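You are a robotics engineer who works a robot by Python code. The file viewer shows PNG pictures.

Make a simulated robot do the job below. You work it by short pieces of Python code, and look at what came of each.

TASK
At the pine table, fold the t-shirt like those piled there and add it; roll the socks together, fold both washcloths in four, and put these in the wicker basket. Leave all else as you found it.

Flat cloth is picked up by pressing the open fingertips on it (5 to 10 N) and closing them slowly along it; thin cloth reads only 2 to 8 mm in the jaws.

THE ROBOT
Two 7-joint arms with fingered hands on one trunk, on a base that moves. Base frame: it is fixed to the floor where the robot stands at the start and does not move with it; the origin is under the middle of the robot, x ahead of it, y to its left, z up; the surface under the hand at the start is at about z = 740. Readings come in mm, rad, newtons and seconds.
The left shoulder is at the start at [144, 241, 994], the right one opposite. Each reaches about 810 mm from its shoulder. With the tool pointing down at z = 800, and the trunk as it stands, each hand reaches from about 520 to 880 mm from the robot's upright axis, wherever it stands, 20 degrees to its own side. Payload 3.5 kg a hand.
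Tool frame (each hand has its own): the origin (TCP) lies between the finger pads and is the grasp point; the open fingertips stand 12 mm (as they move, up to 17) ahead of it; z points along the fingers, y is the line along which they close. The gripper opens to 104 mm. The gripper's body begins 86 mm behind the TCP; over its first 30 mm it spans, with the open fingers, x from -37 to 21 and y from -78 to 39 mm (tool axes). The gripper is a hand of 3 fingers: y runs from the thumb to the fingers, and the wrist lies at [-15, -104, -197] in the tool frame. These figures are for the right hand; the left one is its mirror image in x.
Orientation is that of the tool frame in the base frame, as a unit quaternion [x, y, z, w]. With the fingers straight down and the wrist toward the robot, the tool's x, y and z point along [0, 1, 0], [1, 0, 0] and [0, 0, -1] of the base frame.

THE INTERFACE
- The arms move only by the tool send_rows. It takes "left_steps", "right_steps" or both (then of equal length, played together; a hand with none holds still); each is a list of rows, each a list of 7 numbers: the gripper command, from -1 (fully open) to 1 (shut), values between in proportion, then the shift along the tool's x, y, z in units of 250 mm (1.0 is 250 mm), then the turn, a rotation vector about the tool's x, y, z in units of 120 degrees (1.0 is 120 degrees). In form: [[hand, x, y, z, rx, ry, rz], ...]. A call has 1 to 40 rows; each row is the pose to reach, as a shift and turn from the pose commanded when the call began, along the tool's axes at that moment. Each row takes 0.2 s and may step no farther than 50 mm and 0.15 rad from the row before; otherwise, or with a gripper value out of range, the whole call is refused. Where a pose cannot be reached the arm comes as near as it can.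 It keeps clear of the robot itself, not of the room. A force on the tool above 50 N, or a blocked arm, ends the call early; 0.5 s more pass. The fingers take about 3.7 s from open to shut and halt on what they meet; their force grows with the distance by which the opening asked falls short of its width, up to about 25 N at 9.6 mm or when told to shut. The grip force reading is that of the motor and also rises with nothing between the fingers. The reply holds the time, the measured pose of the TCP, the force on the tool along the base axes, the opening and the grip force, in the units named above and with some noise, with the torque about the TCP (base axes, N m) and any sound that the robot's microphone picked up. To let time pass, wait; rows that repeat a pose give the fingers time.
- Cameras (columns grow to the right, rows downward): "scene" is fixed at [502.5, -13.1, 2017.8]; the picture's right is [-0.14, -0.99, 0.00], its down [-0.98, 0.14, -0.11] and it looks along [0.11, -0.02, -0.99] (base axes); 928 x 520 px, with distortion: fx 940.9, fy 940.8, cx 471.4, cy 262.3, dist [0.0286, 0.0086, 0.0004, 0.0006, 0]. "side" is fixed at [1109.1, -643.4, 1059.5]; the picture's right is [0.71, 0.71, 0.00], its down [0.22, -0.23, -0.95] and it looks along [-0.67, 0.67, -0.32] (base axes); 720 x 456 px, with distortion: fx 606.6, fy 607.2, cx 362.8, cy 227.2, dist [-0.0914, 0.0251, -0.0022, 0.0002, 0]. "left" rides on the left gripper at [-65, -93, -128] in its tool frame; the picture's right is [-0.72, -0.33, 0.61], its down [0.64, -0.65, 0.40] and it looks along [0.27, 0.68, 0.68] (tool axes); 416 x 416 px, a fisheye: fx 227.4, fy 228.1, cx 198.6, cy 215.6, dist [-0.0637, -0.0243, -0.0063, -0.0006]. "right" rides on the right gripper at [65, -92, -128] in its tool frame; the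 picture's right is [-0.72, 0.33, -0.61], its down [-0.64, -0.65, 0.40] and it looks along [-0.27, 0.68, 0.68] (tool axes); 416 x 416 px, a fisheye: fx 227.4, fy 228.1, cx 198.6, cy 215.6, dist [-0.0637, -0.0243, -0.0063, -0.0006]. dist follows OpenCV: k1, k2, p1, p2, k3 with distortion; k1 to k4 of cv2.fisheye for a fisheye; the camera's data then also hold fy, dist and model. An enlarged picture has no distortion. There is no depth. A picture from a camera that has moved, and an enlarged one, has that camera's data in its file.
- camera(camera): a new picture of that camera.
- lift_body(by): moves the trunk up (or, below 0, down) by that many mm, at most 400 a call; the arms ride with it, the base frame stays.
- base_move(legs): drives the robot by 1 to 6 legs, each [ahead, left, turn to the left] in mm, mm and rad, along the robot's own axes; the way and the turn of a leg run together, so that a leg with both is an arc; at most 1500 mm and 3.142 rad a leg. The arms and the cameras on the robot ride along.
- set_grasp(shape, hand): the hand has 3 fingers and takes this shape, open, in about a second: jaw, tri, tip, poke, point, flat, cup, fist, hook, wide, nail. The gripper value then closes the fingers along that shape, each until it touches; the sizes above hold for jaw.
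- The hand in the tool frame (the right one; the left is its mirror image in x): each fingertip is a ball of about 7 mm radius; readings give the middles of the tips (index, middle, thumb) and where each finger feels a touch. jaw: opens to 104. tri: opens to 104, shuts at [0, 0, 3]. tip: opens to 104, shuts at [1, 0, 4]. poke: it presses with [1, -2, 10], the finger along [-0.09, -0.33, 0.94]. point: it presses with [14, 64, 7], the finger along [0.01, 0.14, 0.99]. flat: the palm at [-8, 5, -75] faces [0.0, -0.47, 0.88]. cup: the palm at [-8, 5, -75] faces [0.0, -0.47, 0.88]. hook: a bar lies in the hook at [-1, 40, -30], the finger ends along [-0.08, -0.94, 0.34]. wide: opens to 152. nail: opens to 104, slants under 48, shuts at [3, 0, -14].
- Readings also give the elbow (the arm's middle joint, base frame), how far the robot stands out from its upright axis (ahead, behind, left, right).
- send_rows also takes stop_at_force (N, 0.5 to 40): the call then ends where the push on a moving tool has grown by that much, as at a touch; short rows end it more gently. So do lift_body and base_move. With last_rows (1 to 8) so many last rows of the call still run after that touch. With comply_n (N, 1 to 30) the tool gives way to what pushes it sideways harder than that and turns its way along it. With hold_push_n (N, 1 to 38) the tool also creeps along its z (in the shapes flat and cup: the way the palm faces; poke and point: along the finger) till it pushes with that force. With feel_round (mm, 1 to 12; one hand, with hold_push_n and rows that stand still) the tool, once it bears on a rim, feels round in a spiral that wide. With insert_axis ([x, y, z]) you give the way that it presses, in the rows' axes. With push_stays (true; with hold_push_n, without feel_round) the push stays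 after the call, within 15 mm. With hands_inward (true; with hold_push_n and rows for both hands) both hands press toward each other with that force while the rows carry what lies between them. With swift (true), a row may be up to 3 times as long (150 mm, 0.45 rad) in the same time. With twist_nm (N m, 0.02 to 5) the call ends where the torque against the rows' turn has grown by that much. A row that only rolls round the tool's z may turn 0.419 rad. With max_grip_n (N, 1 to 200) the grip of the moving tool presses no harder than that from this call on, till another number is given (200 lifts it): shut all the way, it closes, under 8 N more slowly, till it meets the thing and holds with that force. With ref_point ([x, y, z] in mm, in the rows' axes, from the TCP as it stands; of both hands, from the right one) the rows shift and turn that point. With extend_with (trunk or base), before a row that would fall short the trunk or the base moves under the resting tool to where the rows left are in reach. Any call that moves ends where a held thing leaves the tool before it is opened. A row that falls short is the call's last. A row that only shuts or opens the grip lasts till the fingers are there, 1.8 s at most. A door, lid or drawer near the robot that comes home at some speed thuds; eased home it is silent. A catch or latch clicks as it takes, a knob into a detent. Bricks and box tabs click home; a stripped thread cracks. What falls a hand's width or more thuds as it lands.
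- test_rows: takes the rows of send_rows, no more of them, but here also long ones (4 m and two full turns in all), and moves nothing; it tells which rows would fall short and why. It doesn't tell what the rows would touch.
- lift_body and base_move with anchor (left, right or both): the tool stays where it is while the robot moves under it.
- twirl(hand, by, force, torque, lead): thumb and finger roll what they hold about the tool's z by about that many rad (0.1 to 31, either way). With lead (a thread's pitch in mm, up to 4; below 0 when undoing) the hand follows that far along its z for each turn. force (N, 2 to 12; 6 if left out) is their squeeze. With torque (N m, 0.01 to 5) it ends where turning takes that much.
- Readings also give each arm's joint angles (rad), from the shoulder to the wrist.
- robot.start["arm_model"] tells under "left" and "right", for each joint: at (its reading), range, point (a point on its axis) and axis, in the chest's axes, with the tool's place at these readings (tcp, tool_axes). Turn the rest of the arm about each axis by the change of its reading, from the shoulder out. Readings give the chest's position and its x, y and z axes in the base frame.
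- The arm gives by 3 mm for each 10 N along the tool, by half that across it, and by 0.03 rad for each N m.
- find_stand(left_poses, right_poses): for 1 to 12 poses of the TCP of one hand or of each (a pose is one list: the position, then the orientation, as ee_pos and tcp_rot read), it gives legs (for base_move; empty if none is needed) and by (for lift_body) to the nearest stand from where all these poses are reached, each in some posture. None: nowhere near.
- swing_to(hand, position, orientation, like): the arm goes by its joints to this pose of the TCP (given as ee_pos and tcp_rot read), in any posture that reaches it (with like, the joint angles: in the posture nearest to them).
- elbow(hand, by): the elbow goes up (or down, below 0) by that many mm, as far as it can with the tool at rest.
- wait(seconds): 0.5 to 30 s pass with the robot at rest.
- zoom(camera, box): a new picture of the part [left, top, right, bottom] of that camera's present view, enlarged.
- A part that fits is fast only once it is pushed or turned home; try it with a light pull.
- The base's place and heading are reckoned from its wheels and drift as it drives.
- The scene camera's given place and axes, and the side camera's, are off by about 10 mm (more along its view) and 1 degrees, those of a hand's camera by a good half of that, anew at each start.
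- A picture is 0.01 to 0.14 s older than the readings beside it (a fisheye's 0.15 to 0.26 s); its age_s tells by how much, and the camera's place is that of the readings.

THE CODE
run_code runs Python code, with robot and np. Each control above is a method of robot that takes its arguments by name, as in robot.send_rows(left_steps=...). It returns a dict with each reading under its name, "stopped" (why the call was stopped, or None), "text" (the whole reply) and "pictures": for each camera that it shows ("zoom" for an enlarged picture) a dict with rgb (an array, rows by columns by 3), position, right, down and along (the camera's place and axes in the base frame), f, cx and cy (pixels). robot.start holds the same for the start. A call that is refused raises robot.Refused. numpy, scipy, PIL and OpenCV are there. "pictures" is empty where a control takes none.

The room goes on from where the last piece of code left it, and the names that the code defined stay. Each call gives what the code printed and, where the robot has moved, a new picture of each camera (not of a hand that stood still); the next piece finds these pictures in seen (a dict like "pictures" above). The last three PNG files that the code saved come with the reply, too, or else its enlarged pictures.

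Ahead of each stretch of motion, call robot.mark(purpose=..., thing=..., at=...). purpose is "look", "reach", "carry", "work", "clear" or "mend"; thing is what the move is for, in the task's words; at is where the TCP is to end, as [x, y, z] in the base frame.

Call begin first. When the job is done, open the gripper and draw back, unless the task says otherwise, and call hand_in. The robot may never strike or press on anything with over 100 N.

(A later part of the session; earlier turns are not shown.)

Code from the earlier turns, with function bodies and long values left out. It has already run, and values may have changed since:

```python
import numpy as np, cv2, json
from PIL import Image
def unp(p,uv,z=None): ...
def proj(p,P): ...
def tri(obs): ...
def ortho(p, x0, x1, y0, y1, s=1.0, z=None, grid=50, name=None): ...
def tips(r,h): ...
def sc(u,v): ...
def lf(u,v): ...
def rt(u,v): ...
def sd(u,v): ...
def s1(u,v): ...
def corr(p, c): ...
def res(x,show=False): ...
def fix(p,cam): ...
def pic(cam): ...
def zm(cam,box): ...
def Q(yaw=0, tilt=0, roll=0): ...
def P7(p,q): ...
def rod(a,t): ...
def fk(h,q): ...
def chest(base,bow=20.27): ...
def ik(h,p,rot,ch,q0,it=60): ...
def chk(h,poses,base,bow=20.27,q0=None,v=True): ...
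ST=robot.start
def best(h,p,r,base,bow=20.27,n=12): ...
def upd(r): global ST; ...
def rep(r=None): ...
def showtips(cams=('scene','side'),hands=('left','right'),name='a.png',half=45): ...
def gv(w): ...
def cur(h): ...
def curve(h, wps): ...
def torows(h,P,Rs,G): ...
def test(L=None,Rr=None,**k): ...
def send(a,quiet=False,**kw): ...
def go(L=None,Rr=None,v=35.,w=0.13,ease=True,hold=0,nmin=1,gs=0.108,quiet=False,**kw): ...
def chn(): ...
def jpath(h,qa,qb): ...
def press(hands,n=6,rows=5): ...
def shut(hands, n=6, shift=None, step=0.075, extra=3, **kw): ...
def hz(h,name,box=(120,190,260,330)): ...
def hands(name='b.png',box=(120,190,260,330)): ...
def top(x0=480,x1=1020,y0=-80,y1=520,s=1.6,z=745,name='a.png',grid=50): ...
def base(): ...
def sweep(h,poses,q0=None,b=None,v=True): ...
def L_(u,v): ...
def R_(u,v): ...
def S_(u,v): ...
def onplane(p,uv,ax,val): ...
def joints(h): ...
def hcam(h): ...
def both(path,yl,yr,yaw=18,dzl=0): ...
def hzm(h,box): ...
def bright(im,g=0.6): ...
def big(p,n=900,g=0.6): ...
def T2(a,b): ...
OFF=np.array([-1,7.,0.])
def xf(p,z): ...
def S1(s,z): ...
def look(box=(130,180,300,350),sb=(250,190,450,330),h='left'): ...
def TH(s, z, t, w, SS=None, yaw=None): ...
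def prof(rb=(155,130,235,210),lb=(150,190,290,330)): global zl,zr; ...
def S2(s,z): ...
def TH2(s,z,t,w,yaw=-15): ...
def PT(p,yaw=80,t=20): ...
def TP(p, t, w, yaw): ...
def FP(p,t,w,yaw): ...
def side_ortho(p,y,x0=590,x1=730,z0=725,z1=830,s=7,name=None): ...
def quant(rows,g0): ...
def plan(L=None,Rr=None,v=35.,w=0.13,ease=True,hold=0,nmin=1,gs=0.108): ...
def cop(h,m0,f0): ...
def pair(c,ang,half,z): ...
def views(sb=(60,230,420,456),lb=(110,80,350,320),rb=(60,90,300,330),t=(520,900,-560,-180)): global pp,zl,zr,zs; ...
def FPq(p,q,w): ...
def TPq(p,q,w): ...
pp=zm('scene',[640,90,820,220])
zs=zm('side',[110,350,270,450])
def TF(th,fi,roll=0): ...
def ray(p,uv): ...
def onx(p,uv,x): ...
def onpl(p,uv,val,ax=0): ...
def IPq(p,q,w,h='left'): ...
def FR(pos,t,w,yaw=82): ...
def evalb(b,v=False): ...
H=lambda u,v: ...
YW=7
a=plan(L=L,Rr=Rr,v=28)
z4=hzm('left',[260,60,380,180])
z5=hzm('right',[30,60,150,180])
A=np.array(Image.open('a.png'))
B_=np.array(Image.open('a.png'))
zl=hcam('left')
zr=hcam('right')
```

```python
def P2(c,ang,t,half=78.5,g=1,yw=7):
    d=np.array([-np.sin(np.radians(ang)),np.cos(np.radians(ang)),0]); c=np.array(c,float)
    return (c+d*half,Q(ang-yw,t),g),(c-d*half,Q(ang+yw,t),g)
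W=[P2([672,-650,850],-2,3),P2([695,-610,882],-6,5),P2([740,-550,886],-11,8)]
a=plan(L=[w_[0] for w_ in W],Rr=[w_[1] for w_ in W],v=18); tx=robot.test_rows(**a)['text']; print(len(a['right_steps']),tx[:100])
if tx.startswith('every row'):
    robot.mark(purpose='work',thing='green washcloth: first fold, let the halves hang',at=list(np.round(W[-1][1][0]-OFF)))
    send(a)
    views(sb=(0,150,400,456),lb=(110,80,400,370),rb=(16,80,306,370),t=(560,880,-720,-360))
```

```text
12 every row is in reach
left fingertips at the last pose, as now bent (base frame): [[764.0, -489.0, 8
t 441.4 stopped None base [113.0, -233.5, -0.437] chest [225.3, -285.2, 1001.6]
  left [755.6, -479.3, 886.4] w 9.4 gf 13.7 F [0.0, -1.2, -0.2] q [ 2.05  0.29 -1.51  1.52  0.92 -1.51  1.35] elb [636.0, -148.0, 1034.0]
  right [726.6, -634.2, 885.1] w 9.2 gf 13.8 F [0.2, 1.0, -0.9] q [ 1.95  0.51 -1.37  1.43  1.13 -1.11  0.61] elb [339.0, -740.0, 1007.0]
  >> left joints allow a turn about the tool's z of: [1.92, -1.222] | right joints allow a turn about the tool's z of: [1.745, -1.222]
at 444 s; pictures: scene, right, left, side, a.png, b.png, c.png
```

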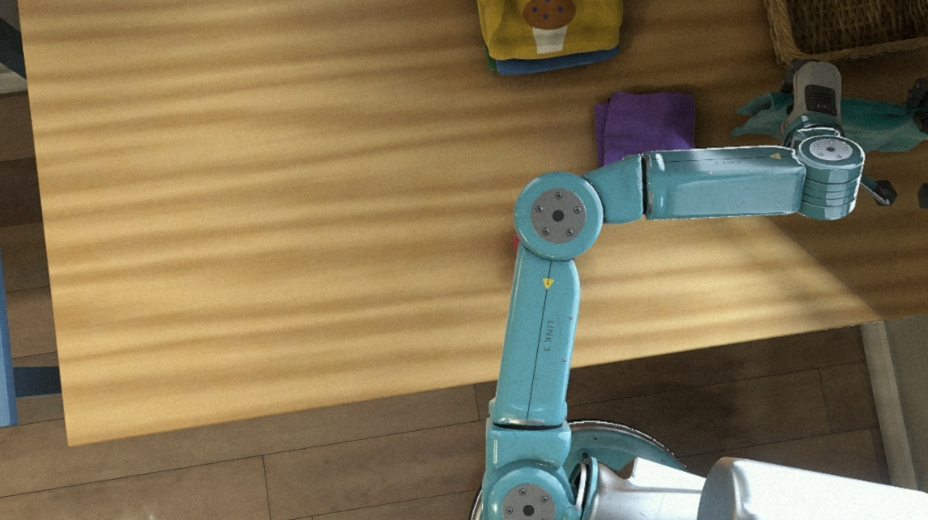

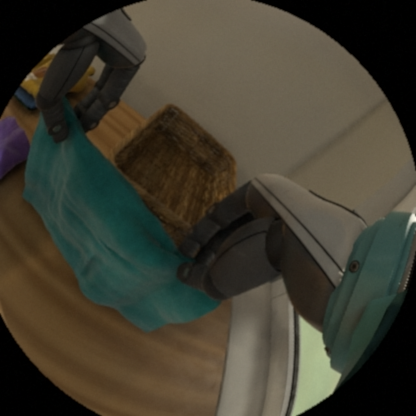

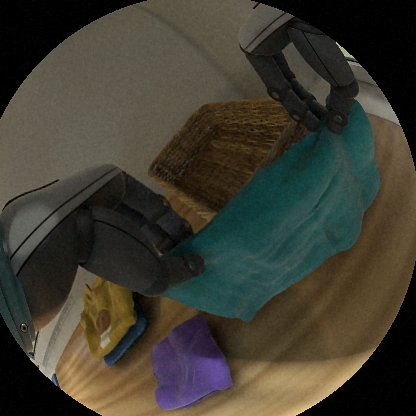

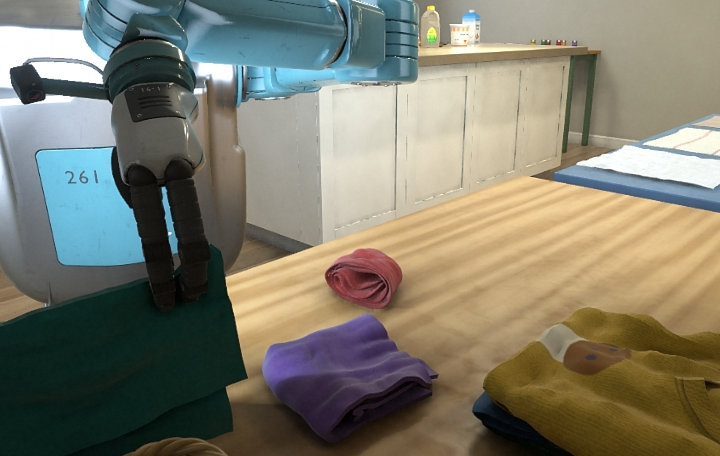

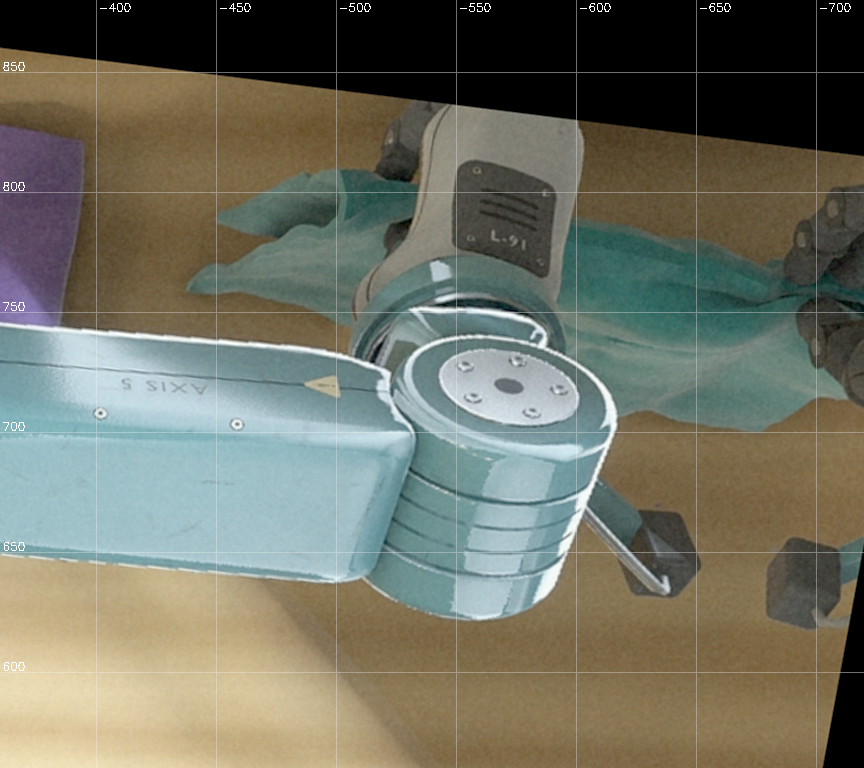

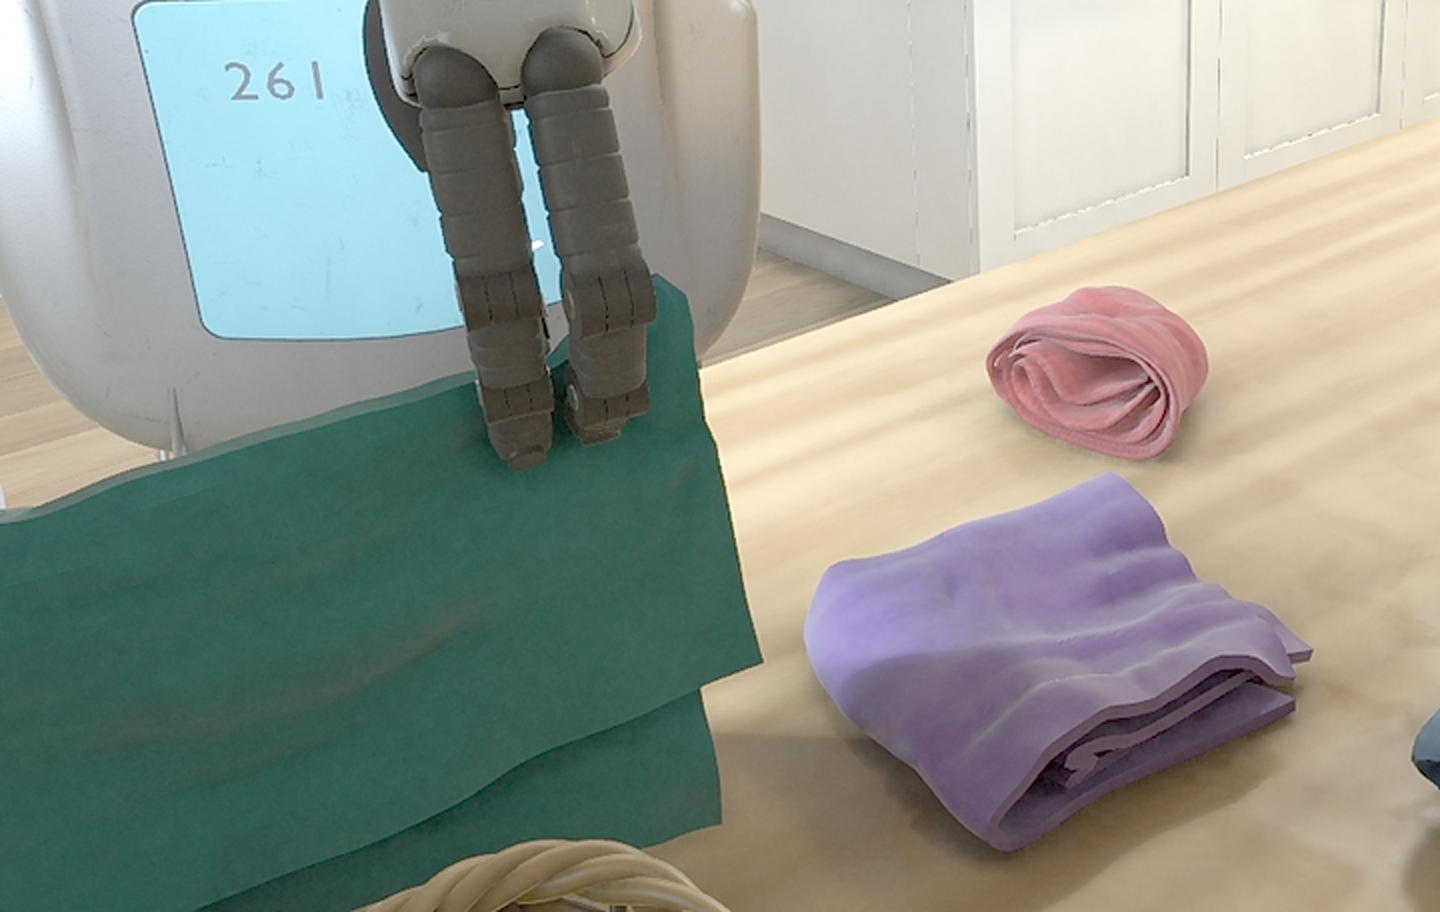

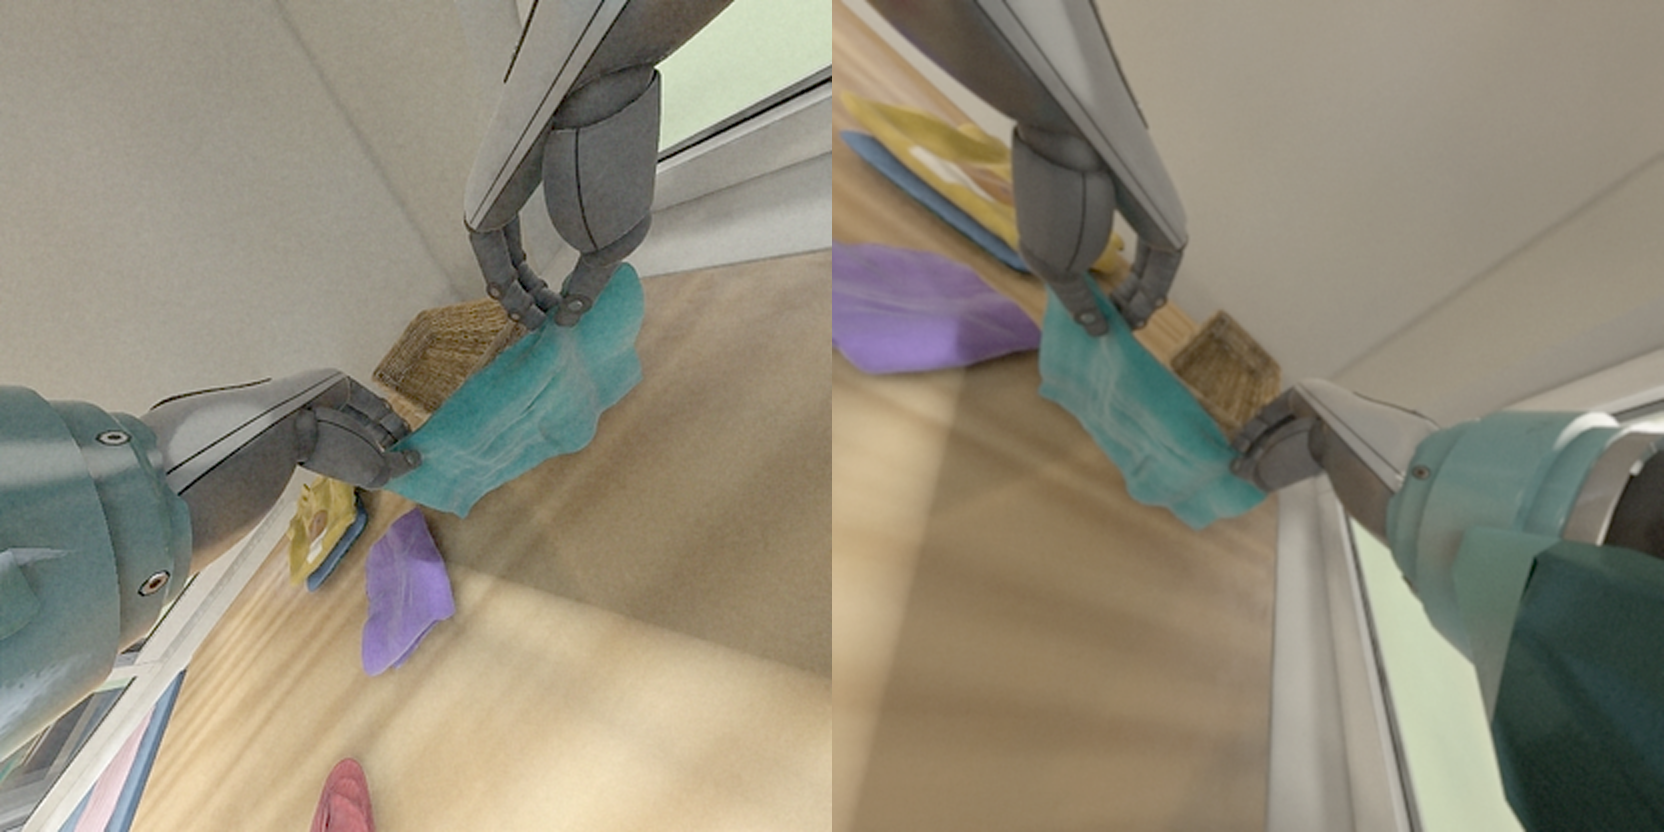

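```python
print('finger side',tri([(zs,(762/2,662/2)),(pp,proj(pp,[789,-450,745])[0])]))
print('thumb side',tri([(zs,(721/2,823/2)),(pp,proj(pp,[760,-437,745])[0])]))
print('apex',onpl(zs,(660/2,277/2),762).round())
zl=hcam('left'); zr=hcam('right')
z4=hzm('left',[190,130,400,340]); z5=hzm('right',[10,130,220,340]); Image.fromarray(np.hstack([big(z4,832,0.5),big(z5,832,0.5)])).save('c.png')
s2=pic('scene'); ortho(s2,640,860,-760,-400,4,790,20,'a.png'); Image.fromarray(bright(np.array(Image.open('a.png')),0.5)).save('a.png')
```

```text
finger side (array([ 775.429, -430.552,  803.752]), [0.5, 0.5])
thumb side (array([ 758.928, -436.584,  748.351]), [0.8, 0.8])
apex [[ 762. -443.  910.]]
at 444 s; pictures: c.png, a.png
```

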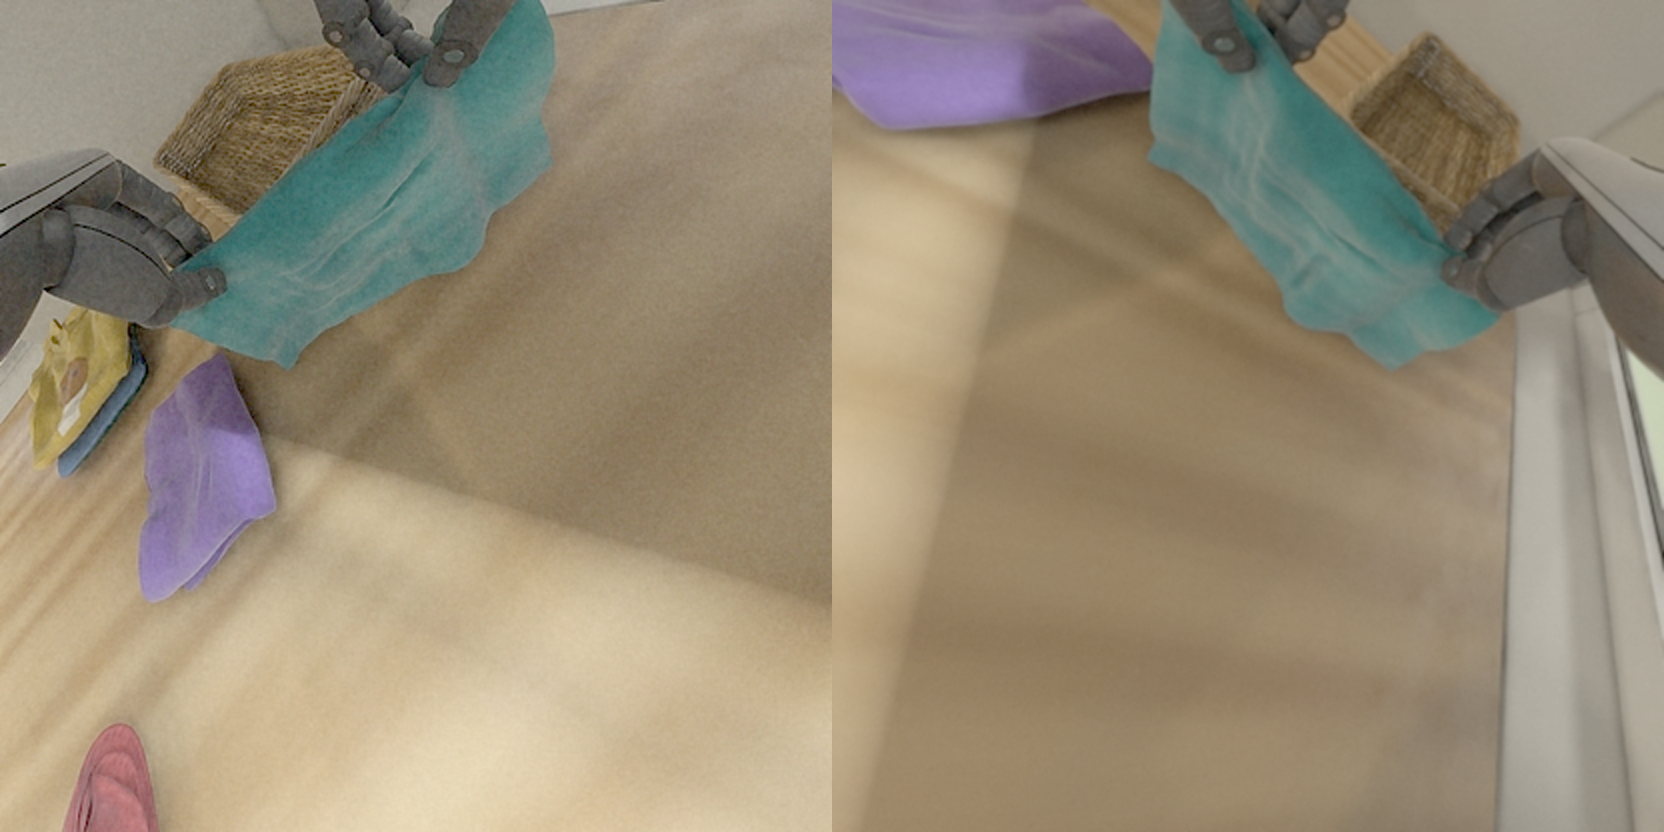

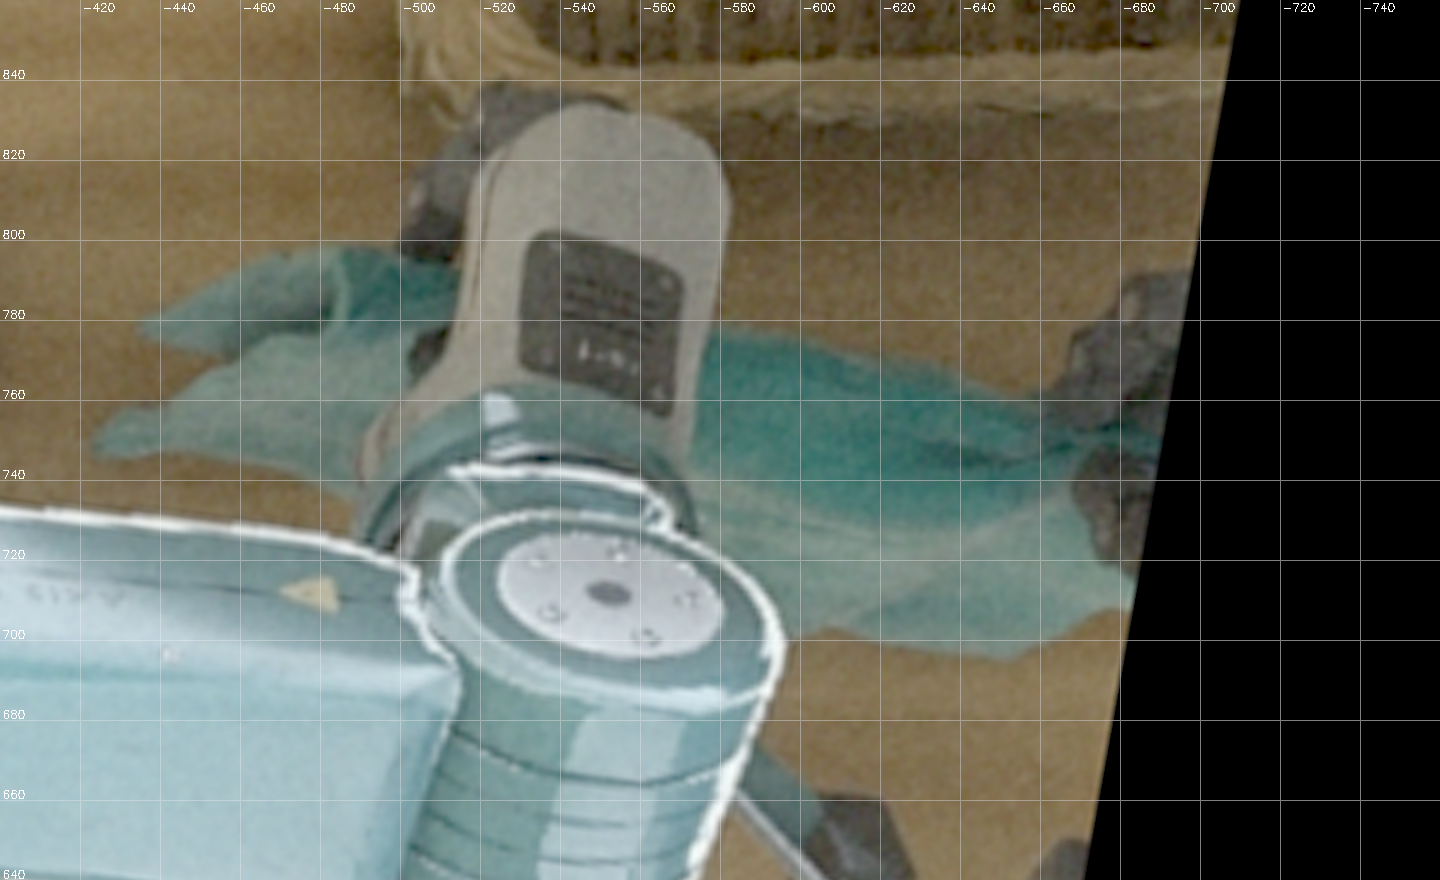

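```python
ang=-11; uu=np.array([np.cos(np.radians(ang)),np.sin(np.radians(ang)),0]); C0=np.array([740,-550,0.])
def PP_(s,z,t,**k): return P2(C0+uu*s+[0,0,z],ang,t,**k)
W=[PP_(-12,876,8),PP_(-34,864,9),PP_(-44,850,10),PP_(-46,836,10)]
a=plan(L=[w_[0] for w_ in W],Rr=[w_[1] for w_ in W],v=10); tx=robot.test_rows(**a)['text']; print(len(a['right_steps']),tx[:100])
if tx.startswith('every row'):
    robot.mark(purpose='work',thing='green washcloth: first fold, lay it down',at=list(np.round(W[-1][1][0]-OFF)))
    send(a)
    views(sb=(0,250,330,456),lb=(190,130,400,340),rb=(10,130,220,340),t=(560,840,-720,-380))
```

```text
9 every row is in reach
left fingertips at the last pose, as now bent (base frame): [[719.0, -481.0, 8
t 445.7 stopped None base [113.0, -233.5, -0.437] chest [225.5, -285.5, 1000.9]
  left [710.8, -471.6, 835.4] w 9.4 gf 13.8 F [0.7, -0.6, 0.3] q [ 1.98  0.32 -1.58  1.75  0.8  -1.56  1.56] elb [640.0, -140.0, 1010.0]
  right [680.0, -625.4, 836.4] w 9.2 gf 14.2 F [0.1, 0.8, -1.0] q [ 1.86  0.67 -1.42  1.73  0.98 -1.07  0.8 ] elb [301.0, -768.0, 982.0]
  >> left joints allow a turn about the tool's z of: [2.618, -1.745] | right joints allow a turn about the tool's z of: [2.443, -1.745]
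at 448 s; pictures: scene, right, left, side, a.png, b.png, c.png
```

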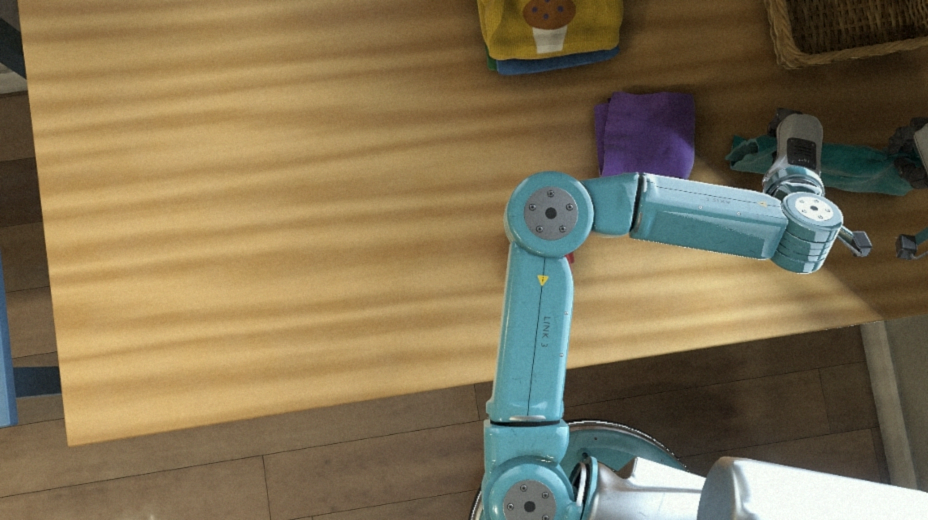

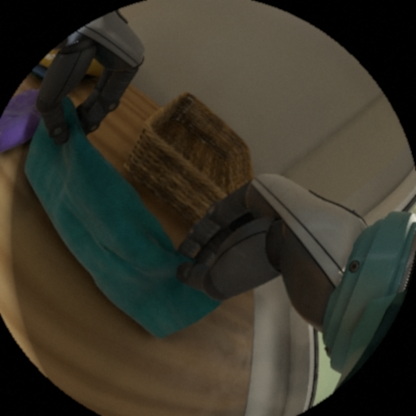

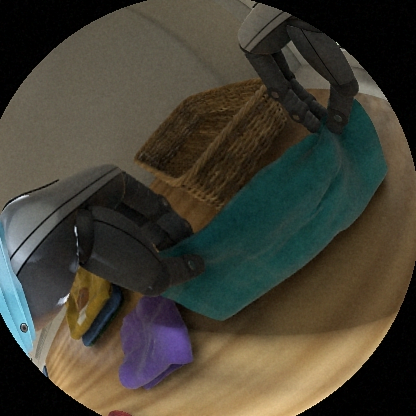

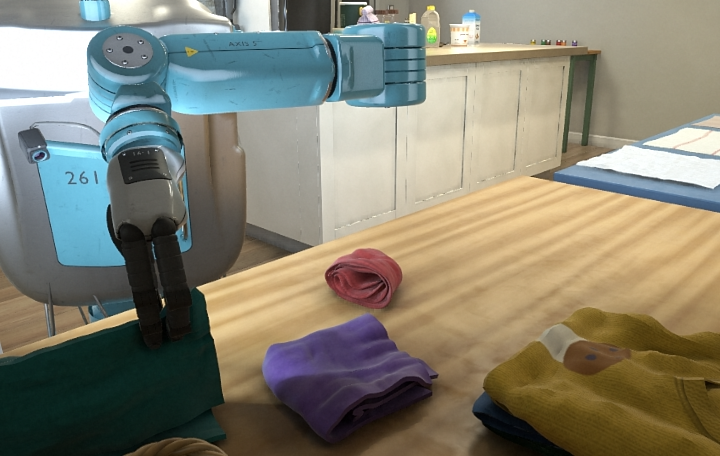

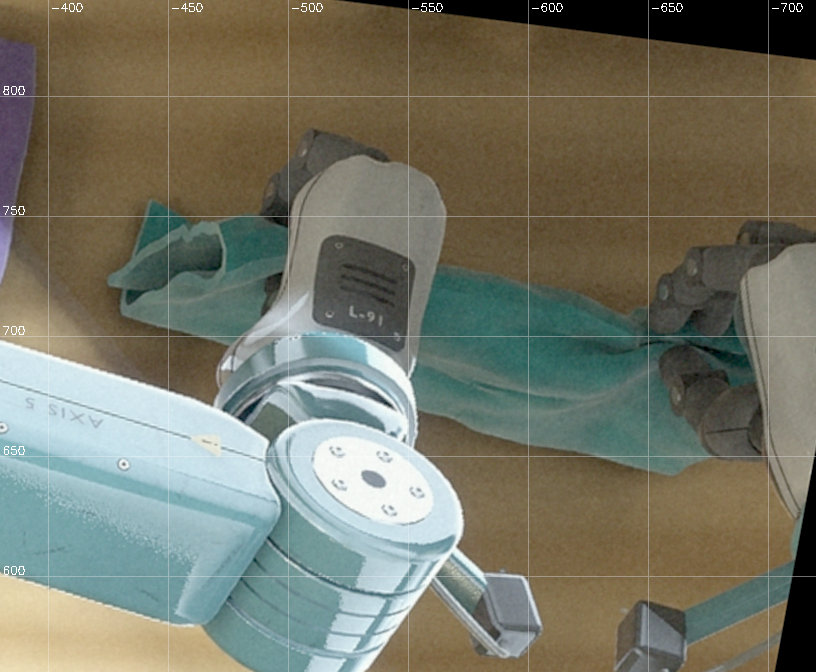

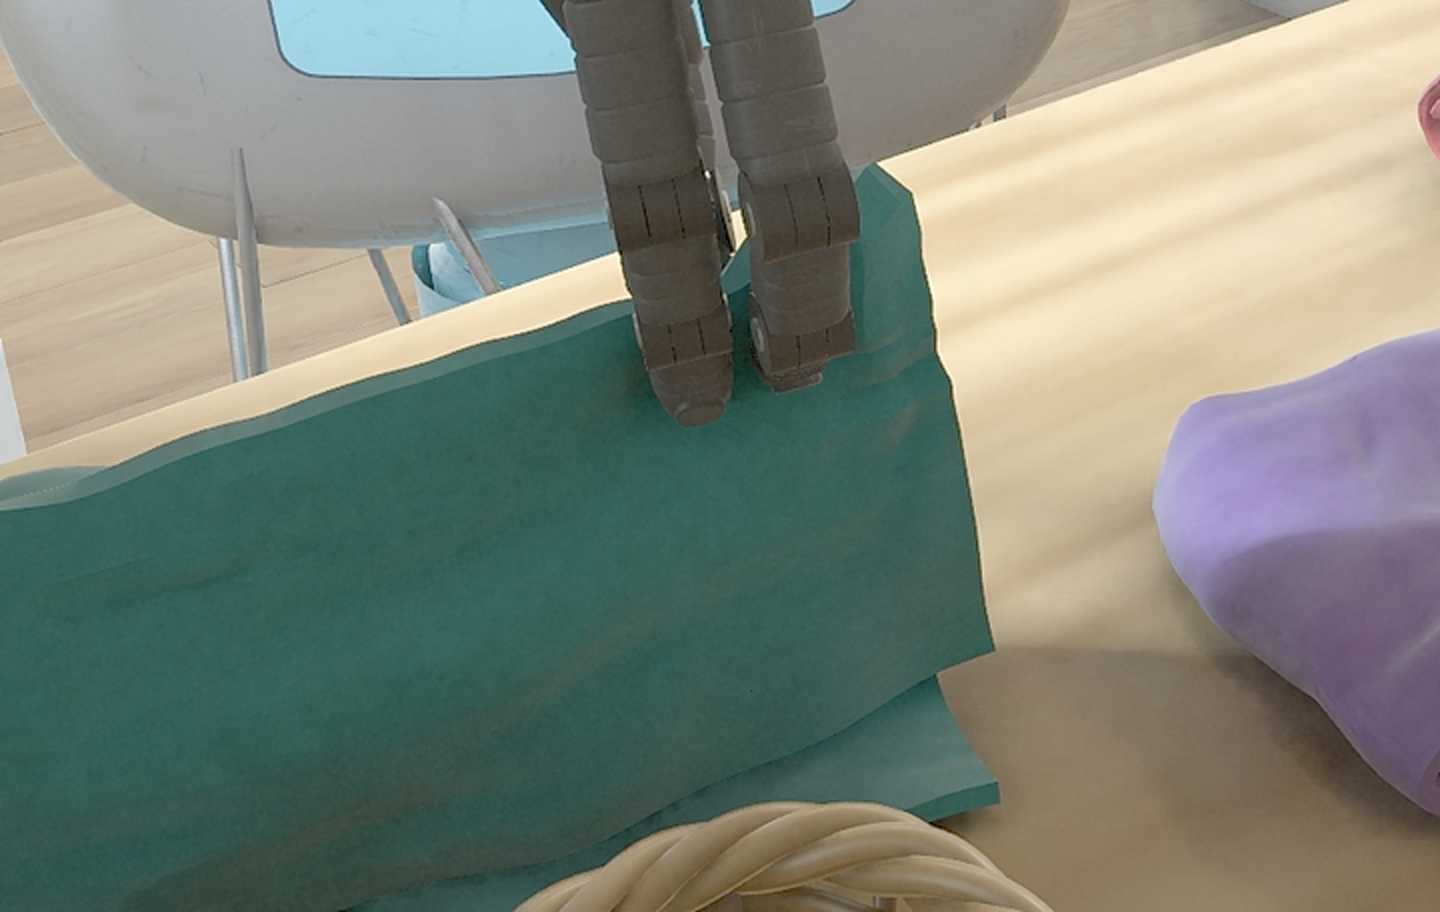

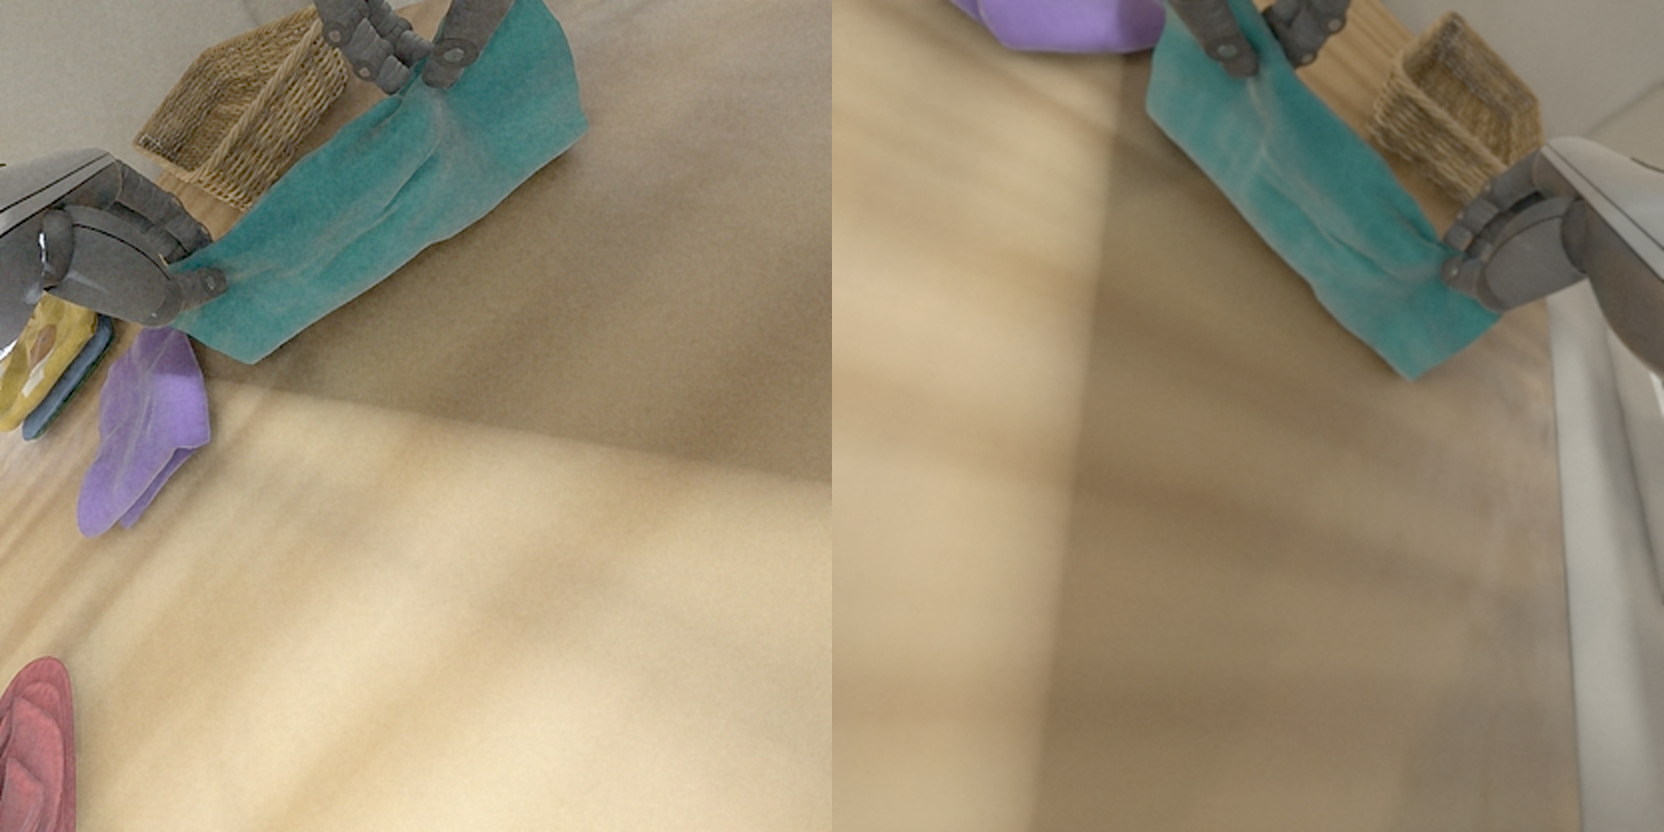

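```python
W=[PP_(-30,836,10),PP_(-12,833,10)]
a=plan(L=[w_[0] for w_ in W],Rr=[w_[1] for w_ in W],v=10); tx=robot.test_rows(**a)['text']; print(len(a['right_steps']),tx[:100])
if tx.startswith('every row'):
    send(a)
    views(sb=(0,250,330,456),lb=(190,130,400,340),rb=(10,130,220,340),t=(560,840,-720,-380))
```

```text
6 every row is in reach
left fingertips at the last pose, as now bent (base frame): [[753.0, -487.0, 8
t 449.3 stopped None base [113.0, -233.5, -0.437] chest [225.5, -285.5, 1000.9]
  left [743.9, -477.6, 833.3] w 9.4 gf 14.0 F [0.0, -0.6, 0.0] q [ 1.96  0.31 -1.57  1.63  0.79 -1.48  1.47] elb [640.0, -141.0, 1006.0]
  right [714.1, -631.4, 832.4] w 9.2 gf 13.8 F [0.1, 1.1, -1.0] q [ 1.85  0.58 -1.42  1.56  1.   -1.02  0.72] elb [323.0, -753.0, 979.0]
  >> left joints allow a turn about the tool's z of: [2.269, -1.571] | right joints allow a turn about the tool's z of: [1.92, -1.396]
at 449 s; pictures: scene, right, left, side, a.png, b.png, c.png
```

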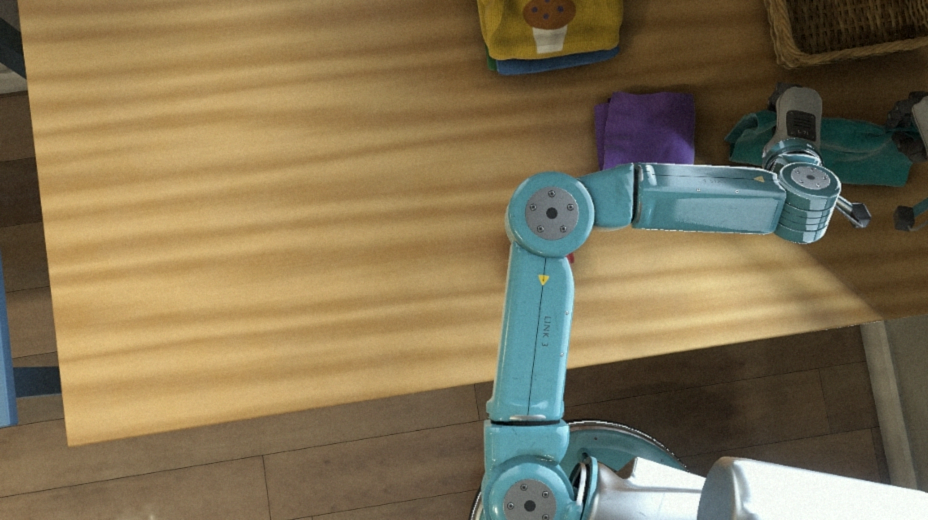

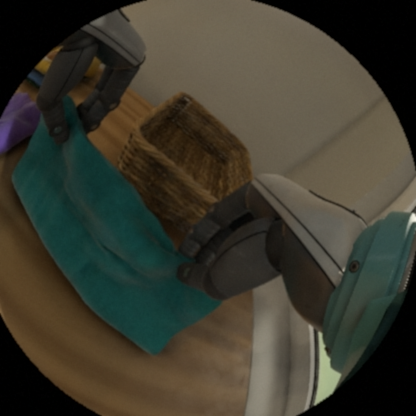

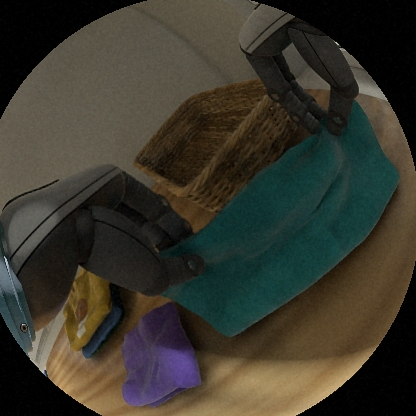

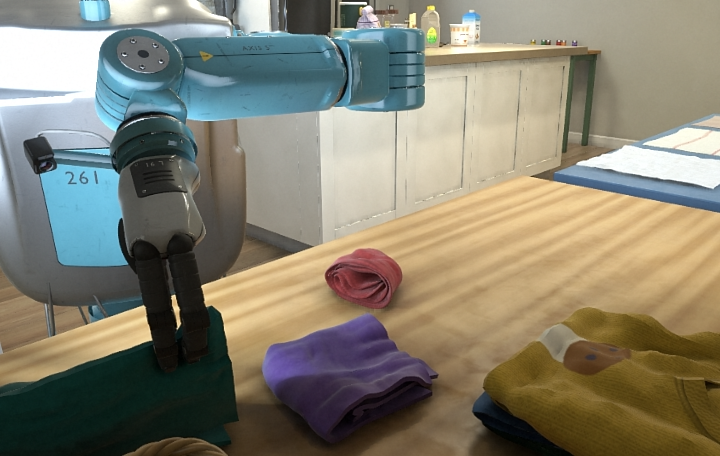

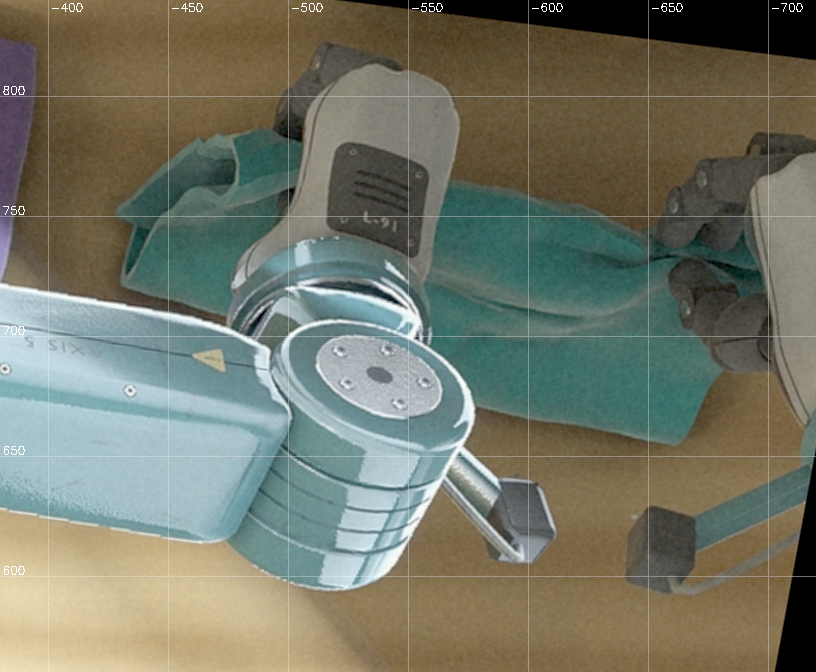

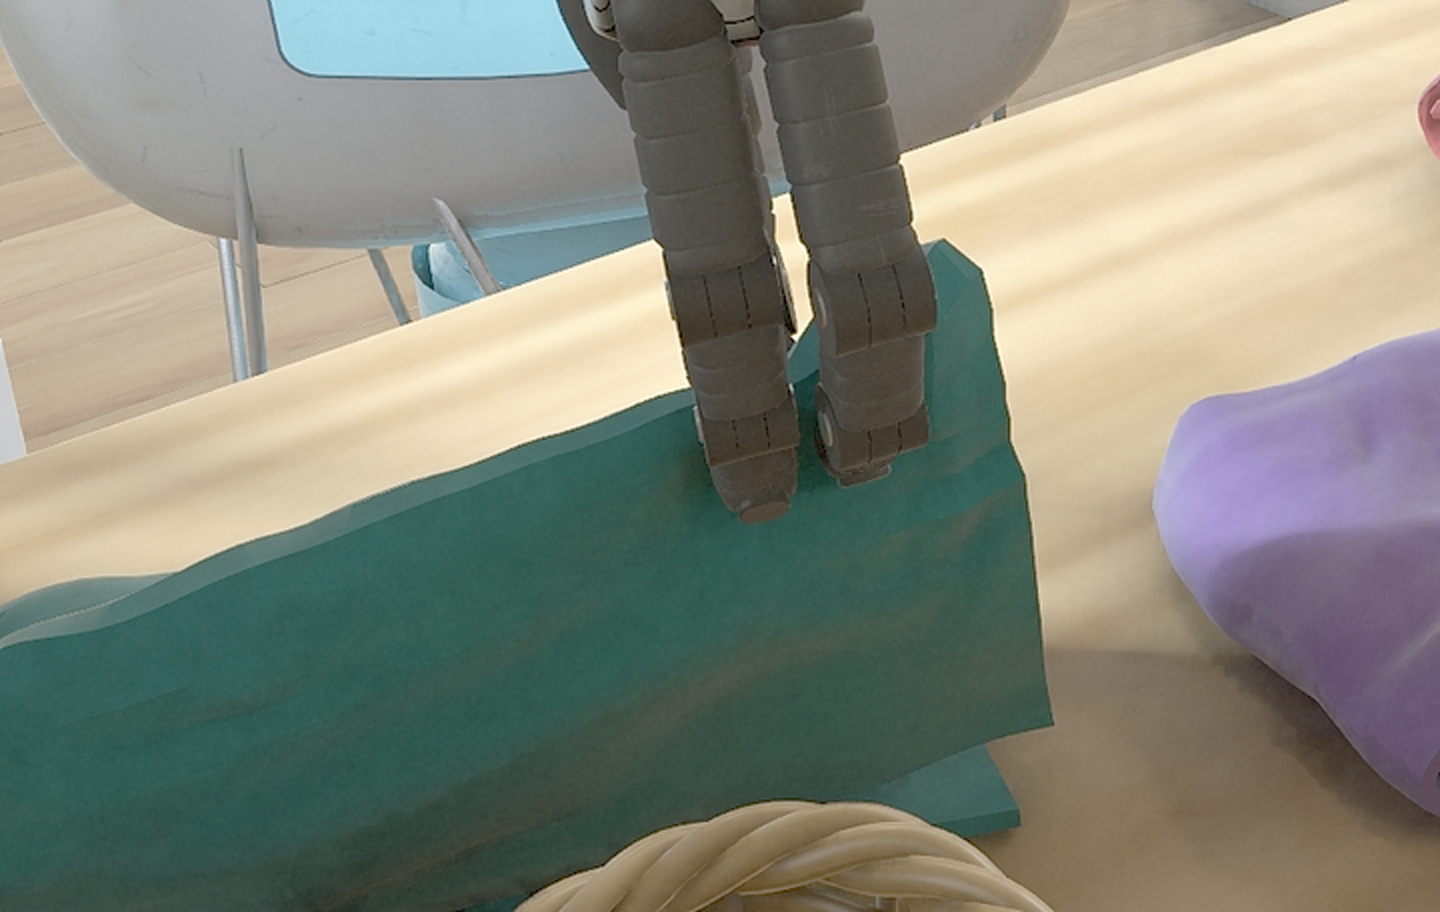

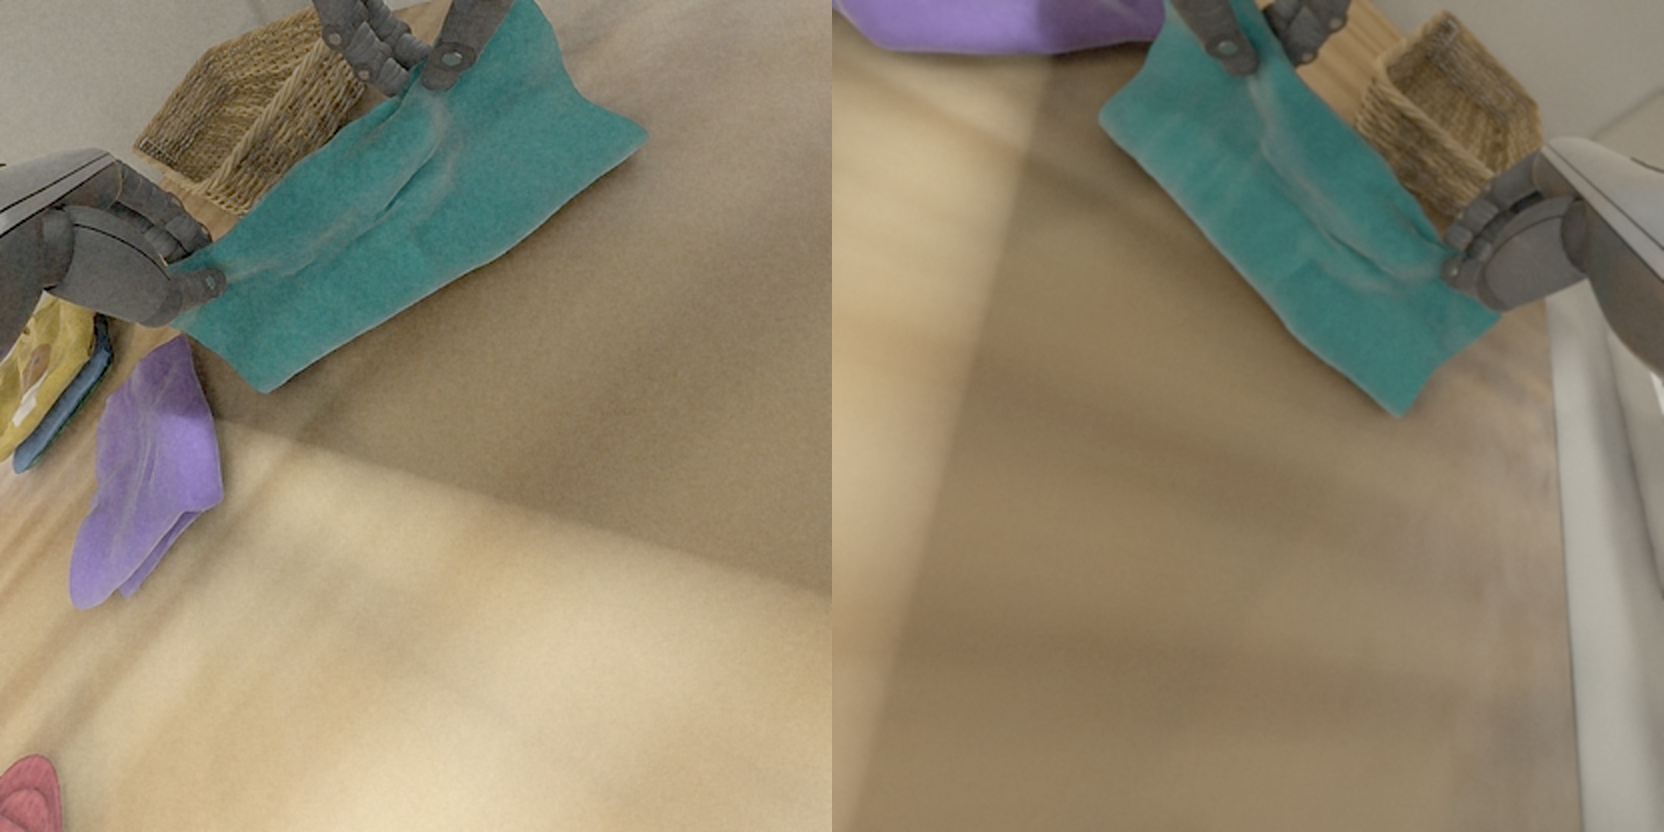

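```python
rep()
W=[PP_(-9,829,10),PP_(-15,821,11),PP_(-30,811,13),PP_(-48,798,17),PP_(-66,783,21),PP_(-81,769,25),PP_(-88,762,27)]
a=plan(L=[w_[0] for w_ in W],Rr=[w_[1] for w_ in W],v=11); tx=robot.test_rows(**a)['text']; print(len(a['right_steps']),tx[:200])
if tx.startswith('every row'):
    robot.mark(purpose='work',thing='green washcloth: first fold, lay it down',at=list(np.round(W[-1][1][0]-OFF)))
    send(a)
    views(sb=(0,250,330,456),lb=(150,90,400,340),rb=(10,90,260,340),t=(560,840,-720,-380))
    zl=hcam('left'); zr=hcam('right'); Image.fromarray(np.hstack([big(zl,832,0.55),big(zr,832,0.55)])).save('c.png')
```

```text
t 449.3 stopped None base [113.0, -233.5, -0.437] chest [225.5, -285.5, 1000.9]
  left [743.9, -477.6, 833.3] w 9.4 gf 14.0 F [0.0, -0.6, 0.0] q [ 1.96  0.31 -1.57  1.63  0.79 -1.48  1.47] elb [640.0, -141.0, 1006.0]
  right [714.1, -631.4, 832.4] w 9.2 gf 13.8 F [0.1, 1.1, -1.0] q [ 1.85  0.58 -1.42  1.56  1.   -1.02  0.72] elb [323.0, -753.0, 979.0]
12 every row is in reach
left fingertips at the last pose, as now bent (base frame): [[678.0, -472.0, 765.0], [682.0, -455.0, 765.0], [665.0, -462.0, 759.0]]
right fingertips at the last pose, as now ben
t 452.4 stopped None base [113.0, -233.5, -0.437] chest [225.3, -285.4, 1001.1]
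  left [669.6, -463.0, 762.3] w 9.7 gf 14.0 F [0.5, -1.1, 0.3] q [ 1.83  0.26 -1.83  1.97  0.32 -1.74  1.9 ] elb [634.0, -156.0, 958.0]
  right [639.6, -617.8, 763.3] w 9.2 gf 14.2 F [1.1, 1.5, -0.3] q [ 1.51  0.86 -1.43  2.05  0.26 -0.88  1.2 ] elb [233.0, -787.0, 910.0]
  >> left joints allow a turn about the tool's z of: [1.571, -1.222] | right joints allow a turn about the tool's z of: [1.396, -0.698]
at 452 s; pictures: scene, right, left, side, a.png, b.png, c.png
```

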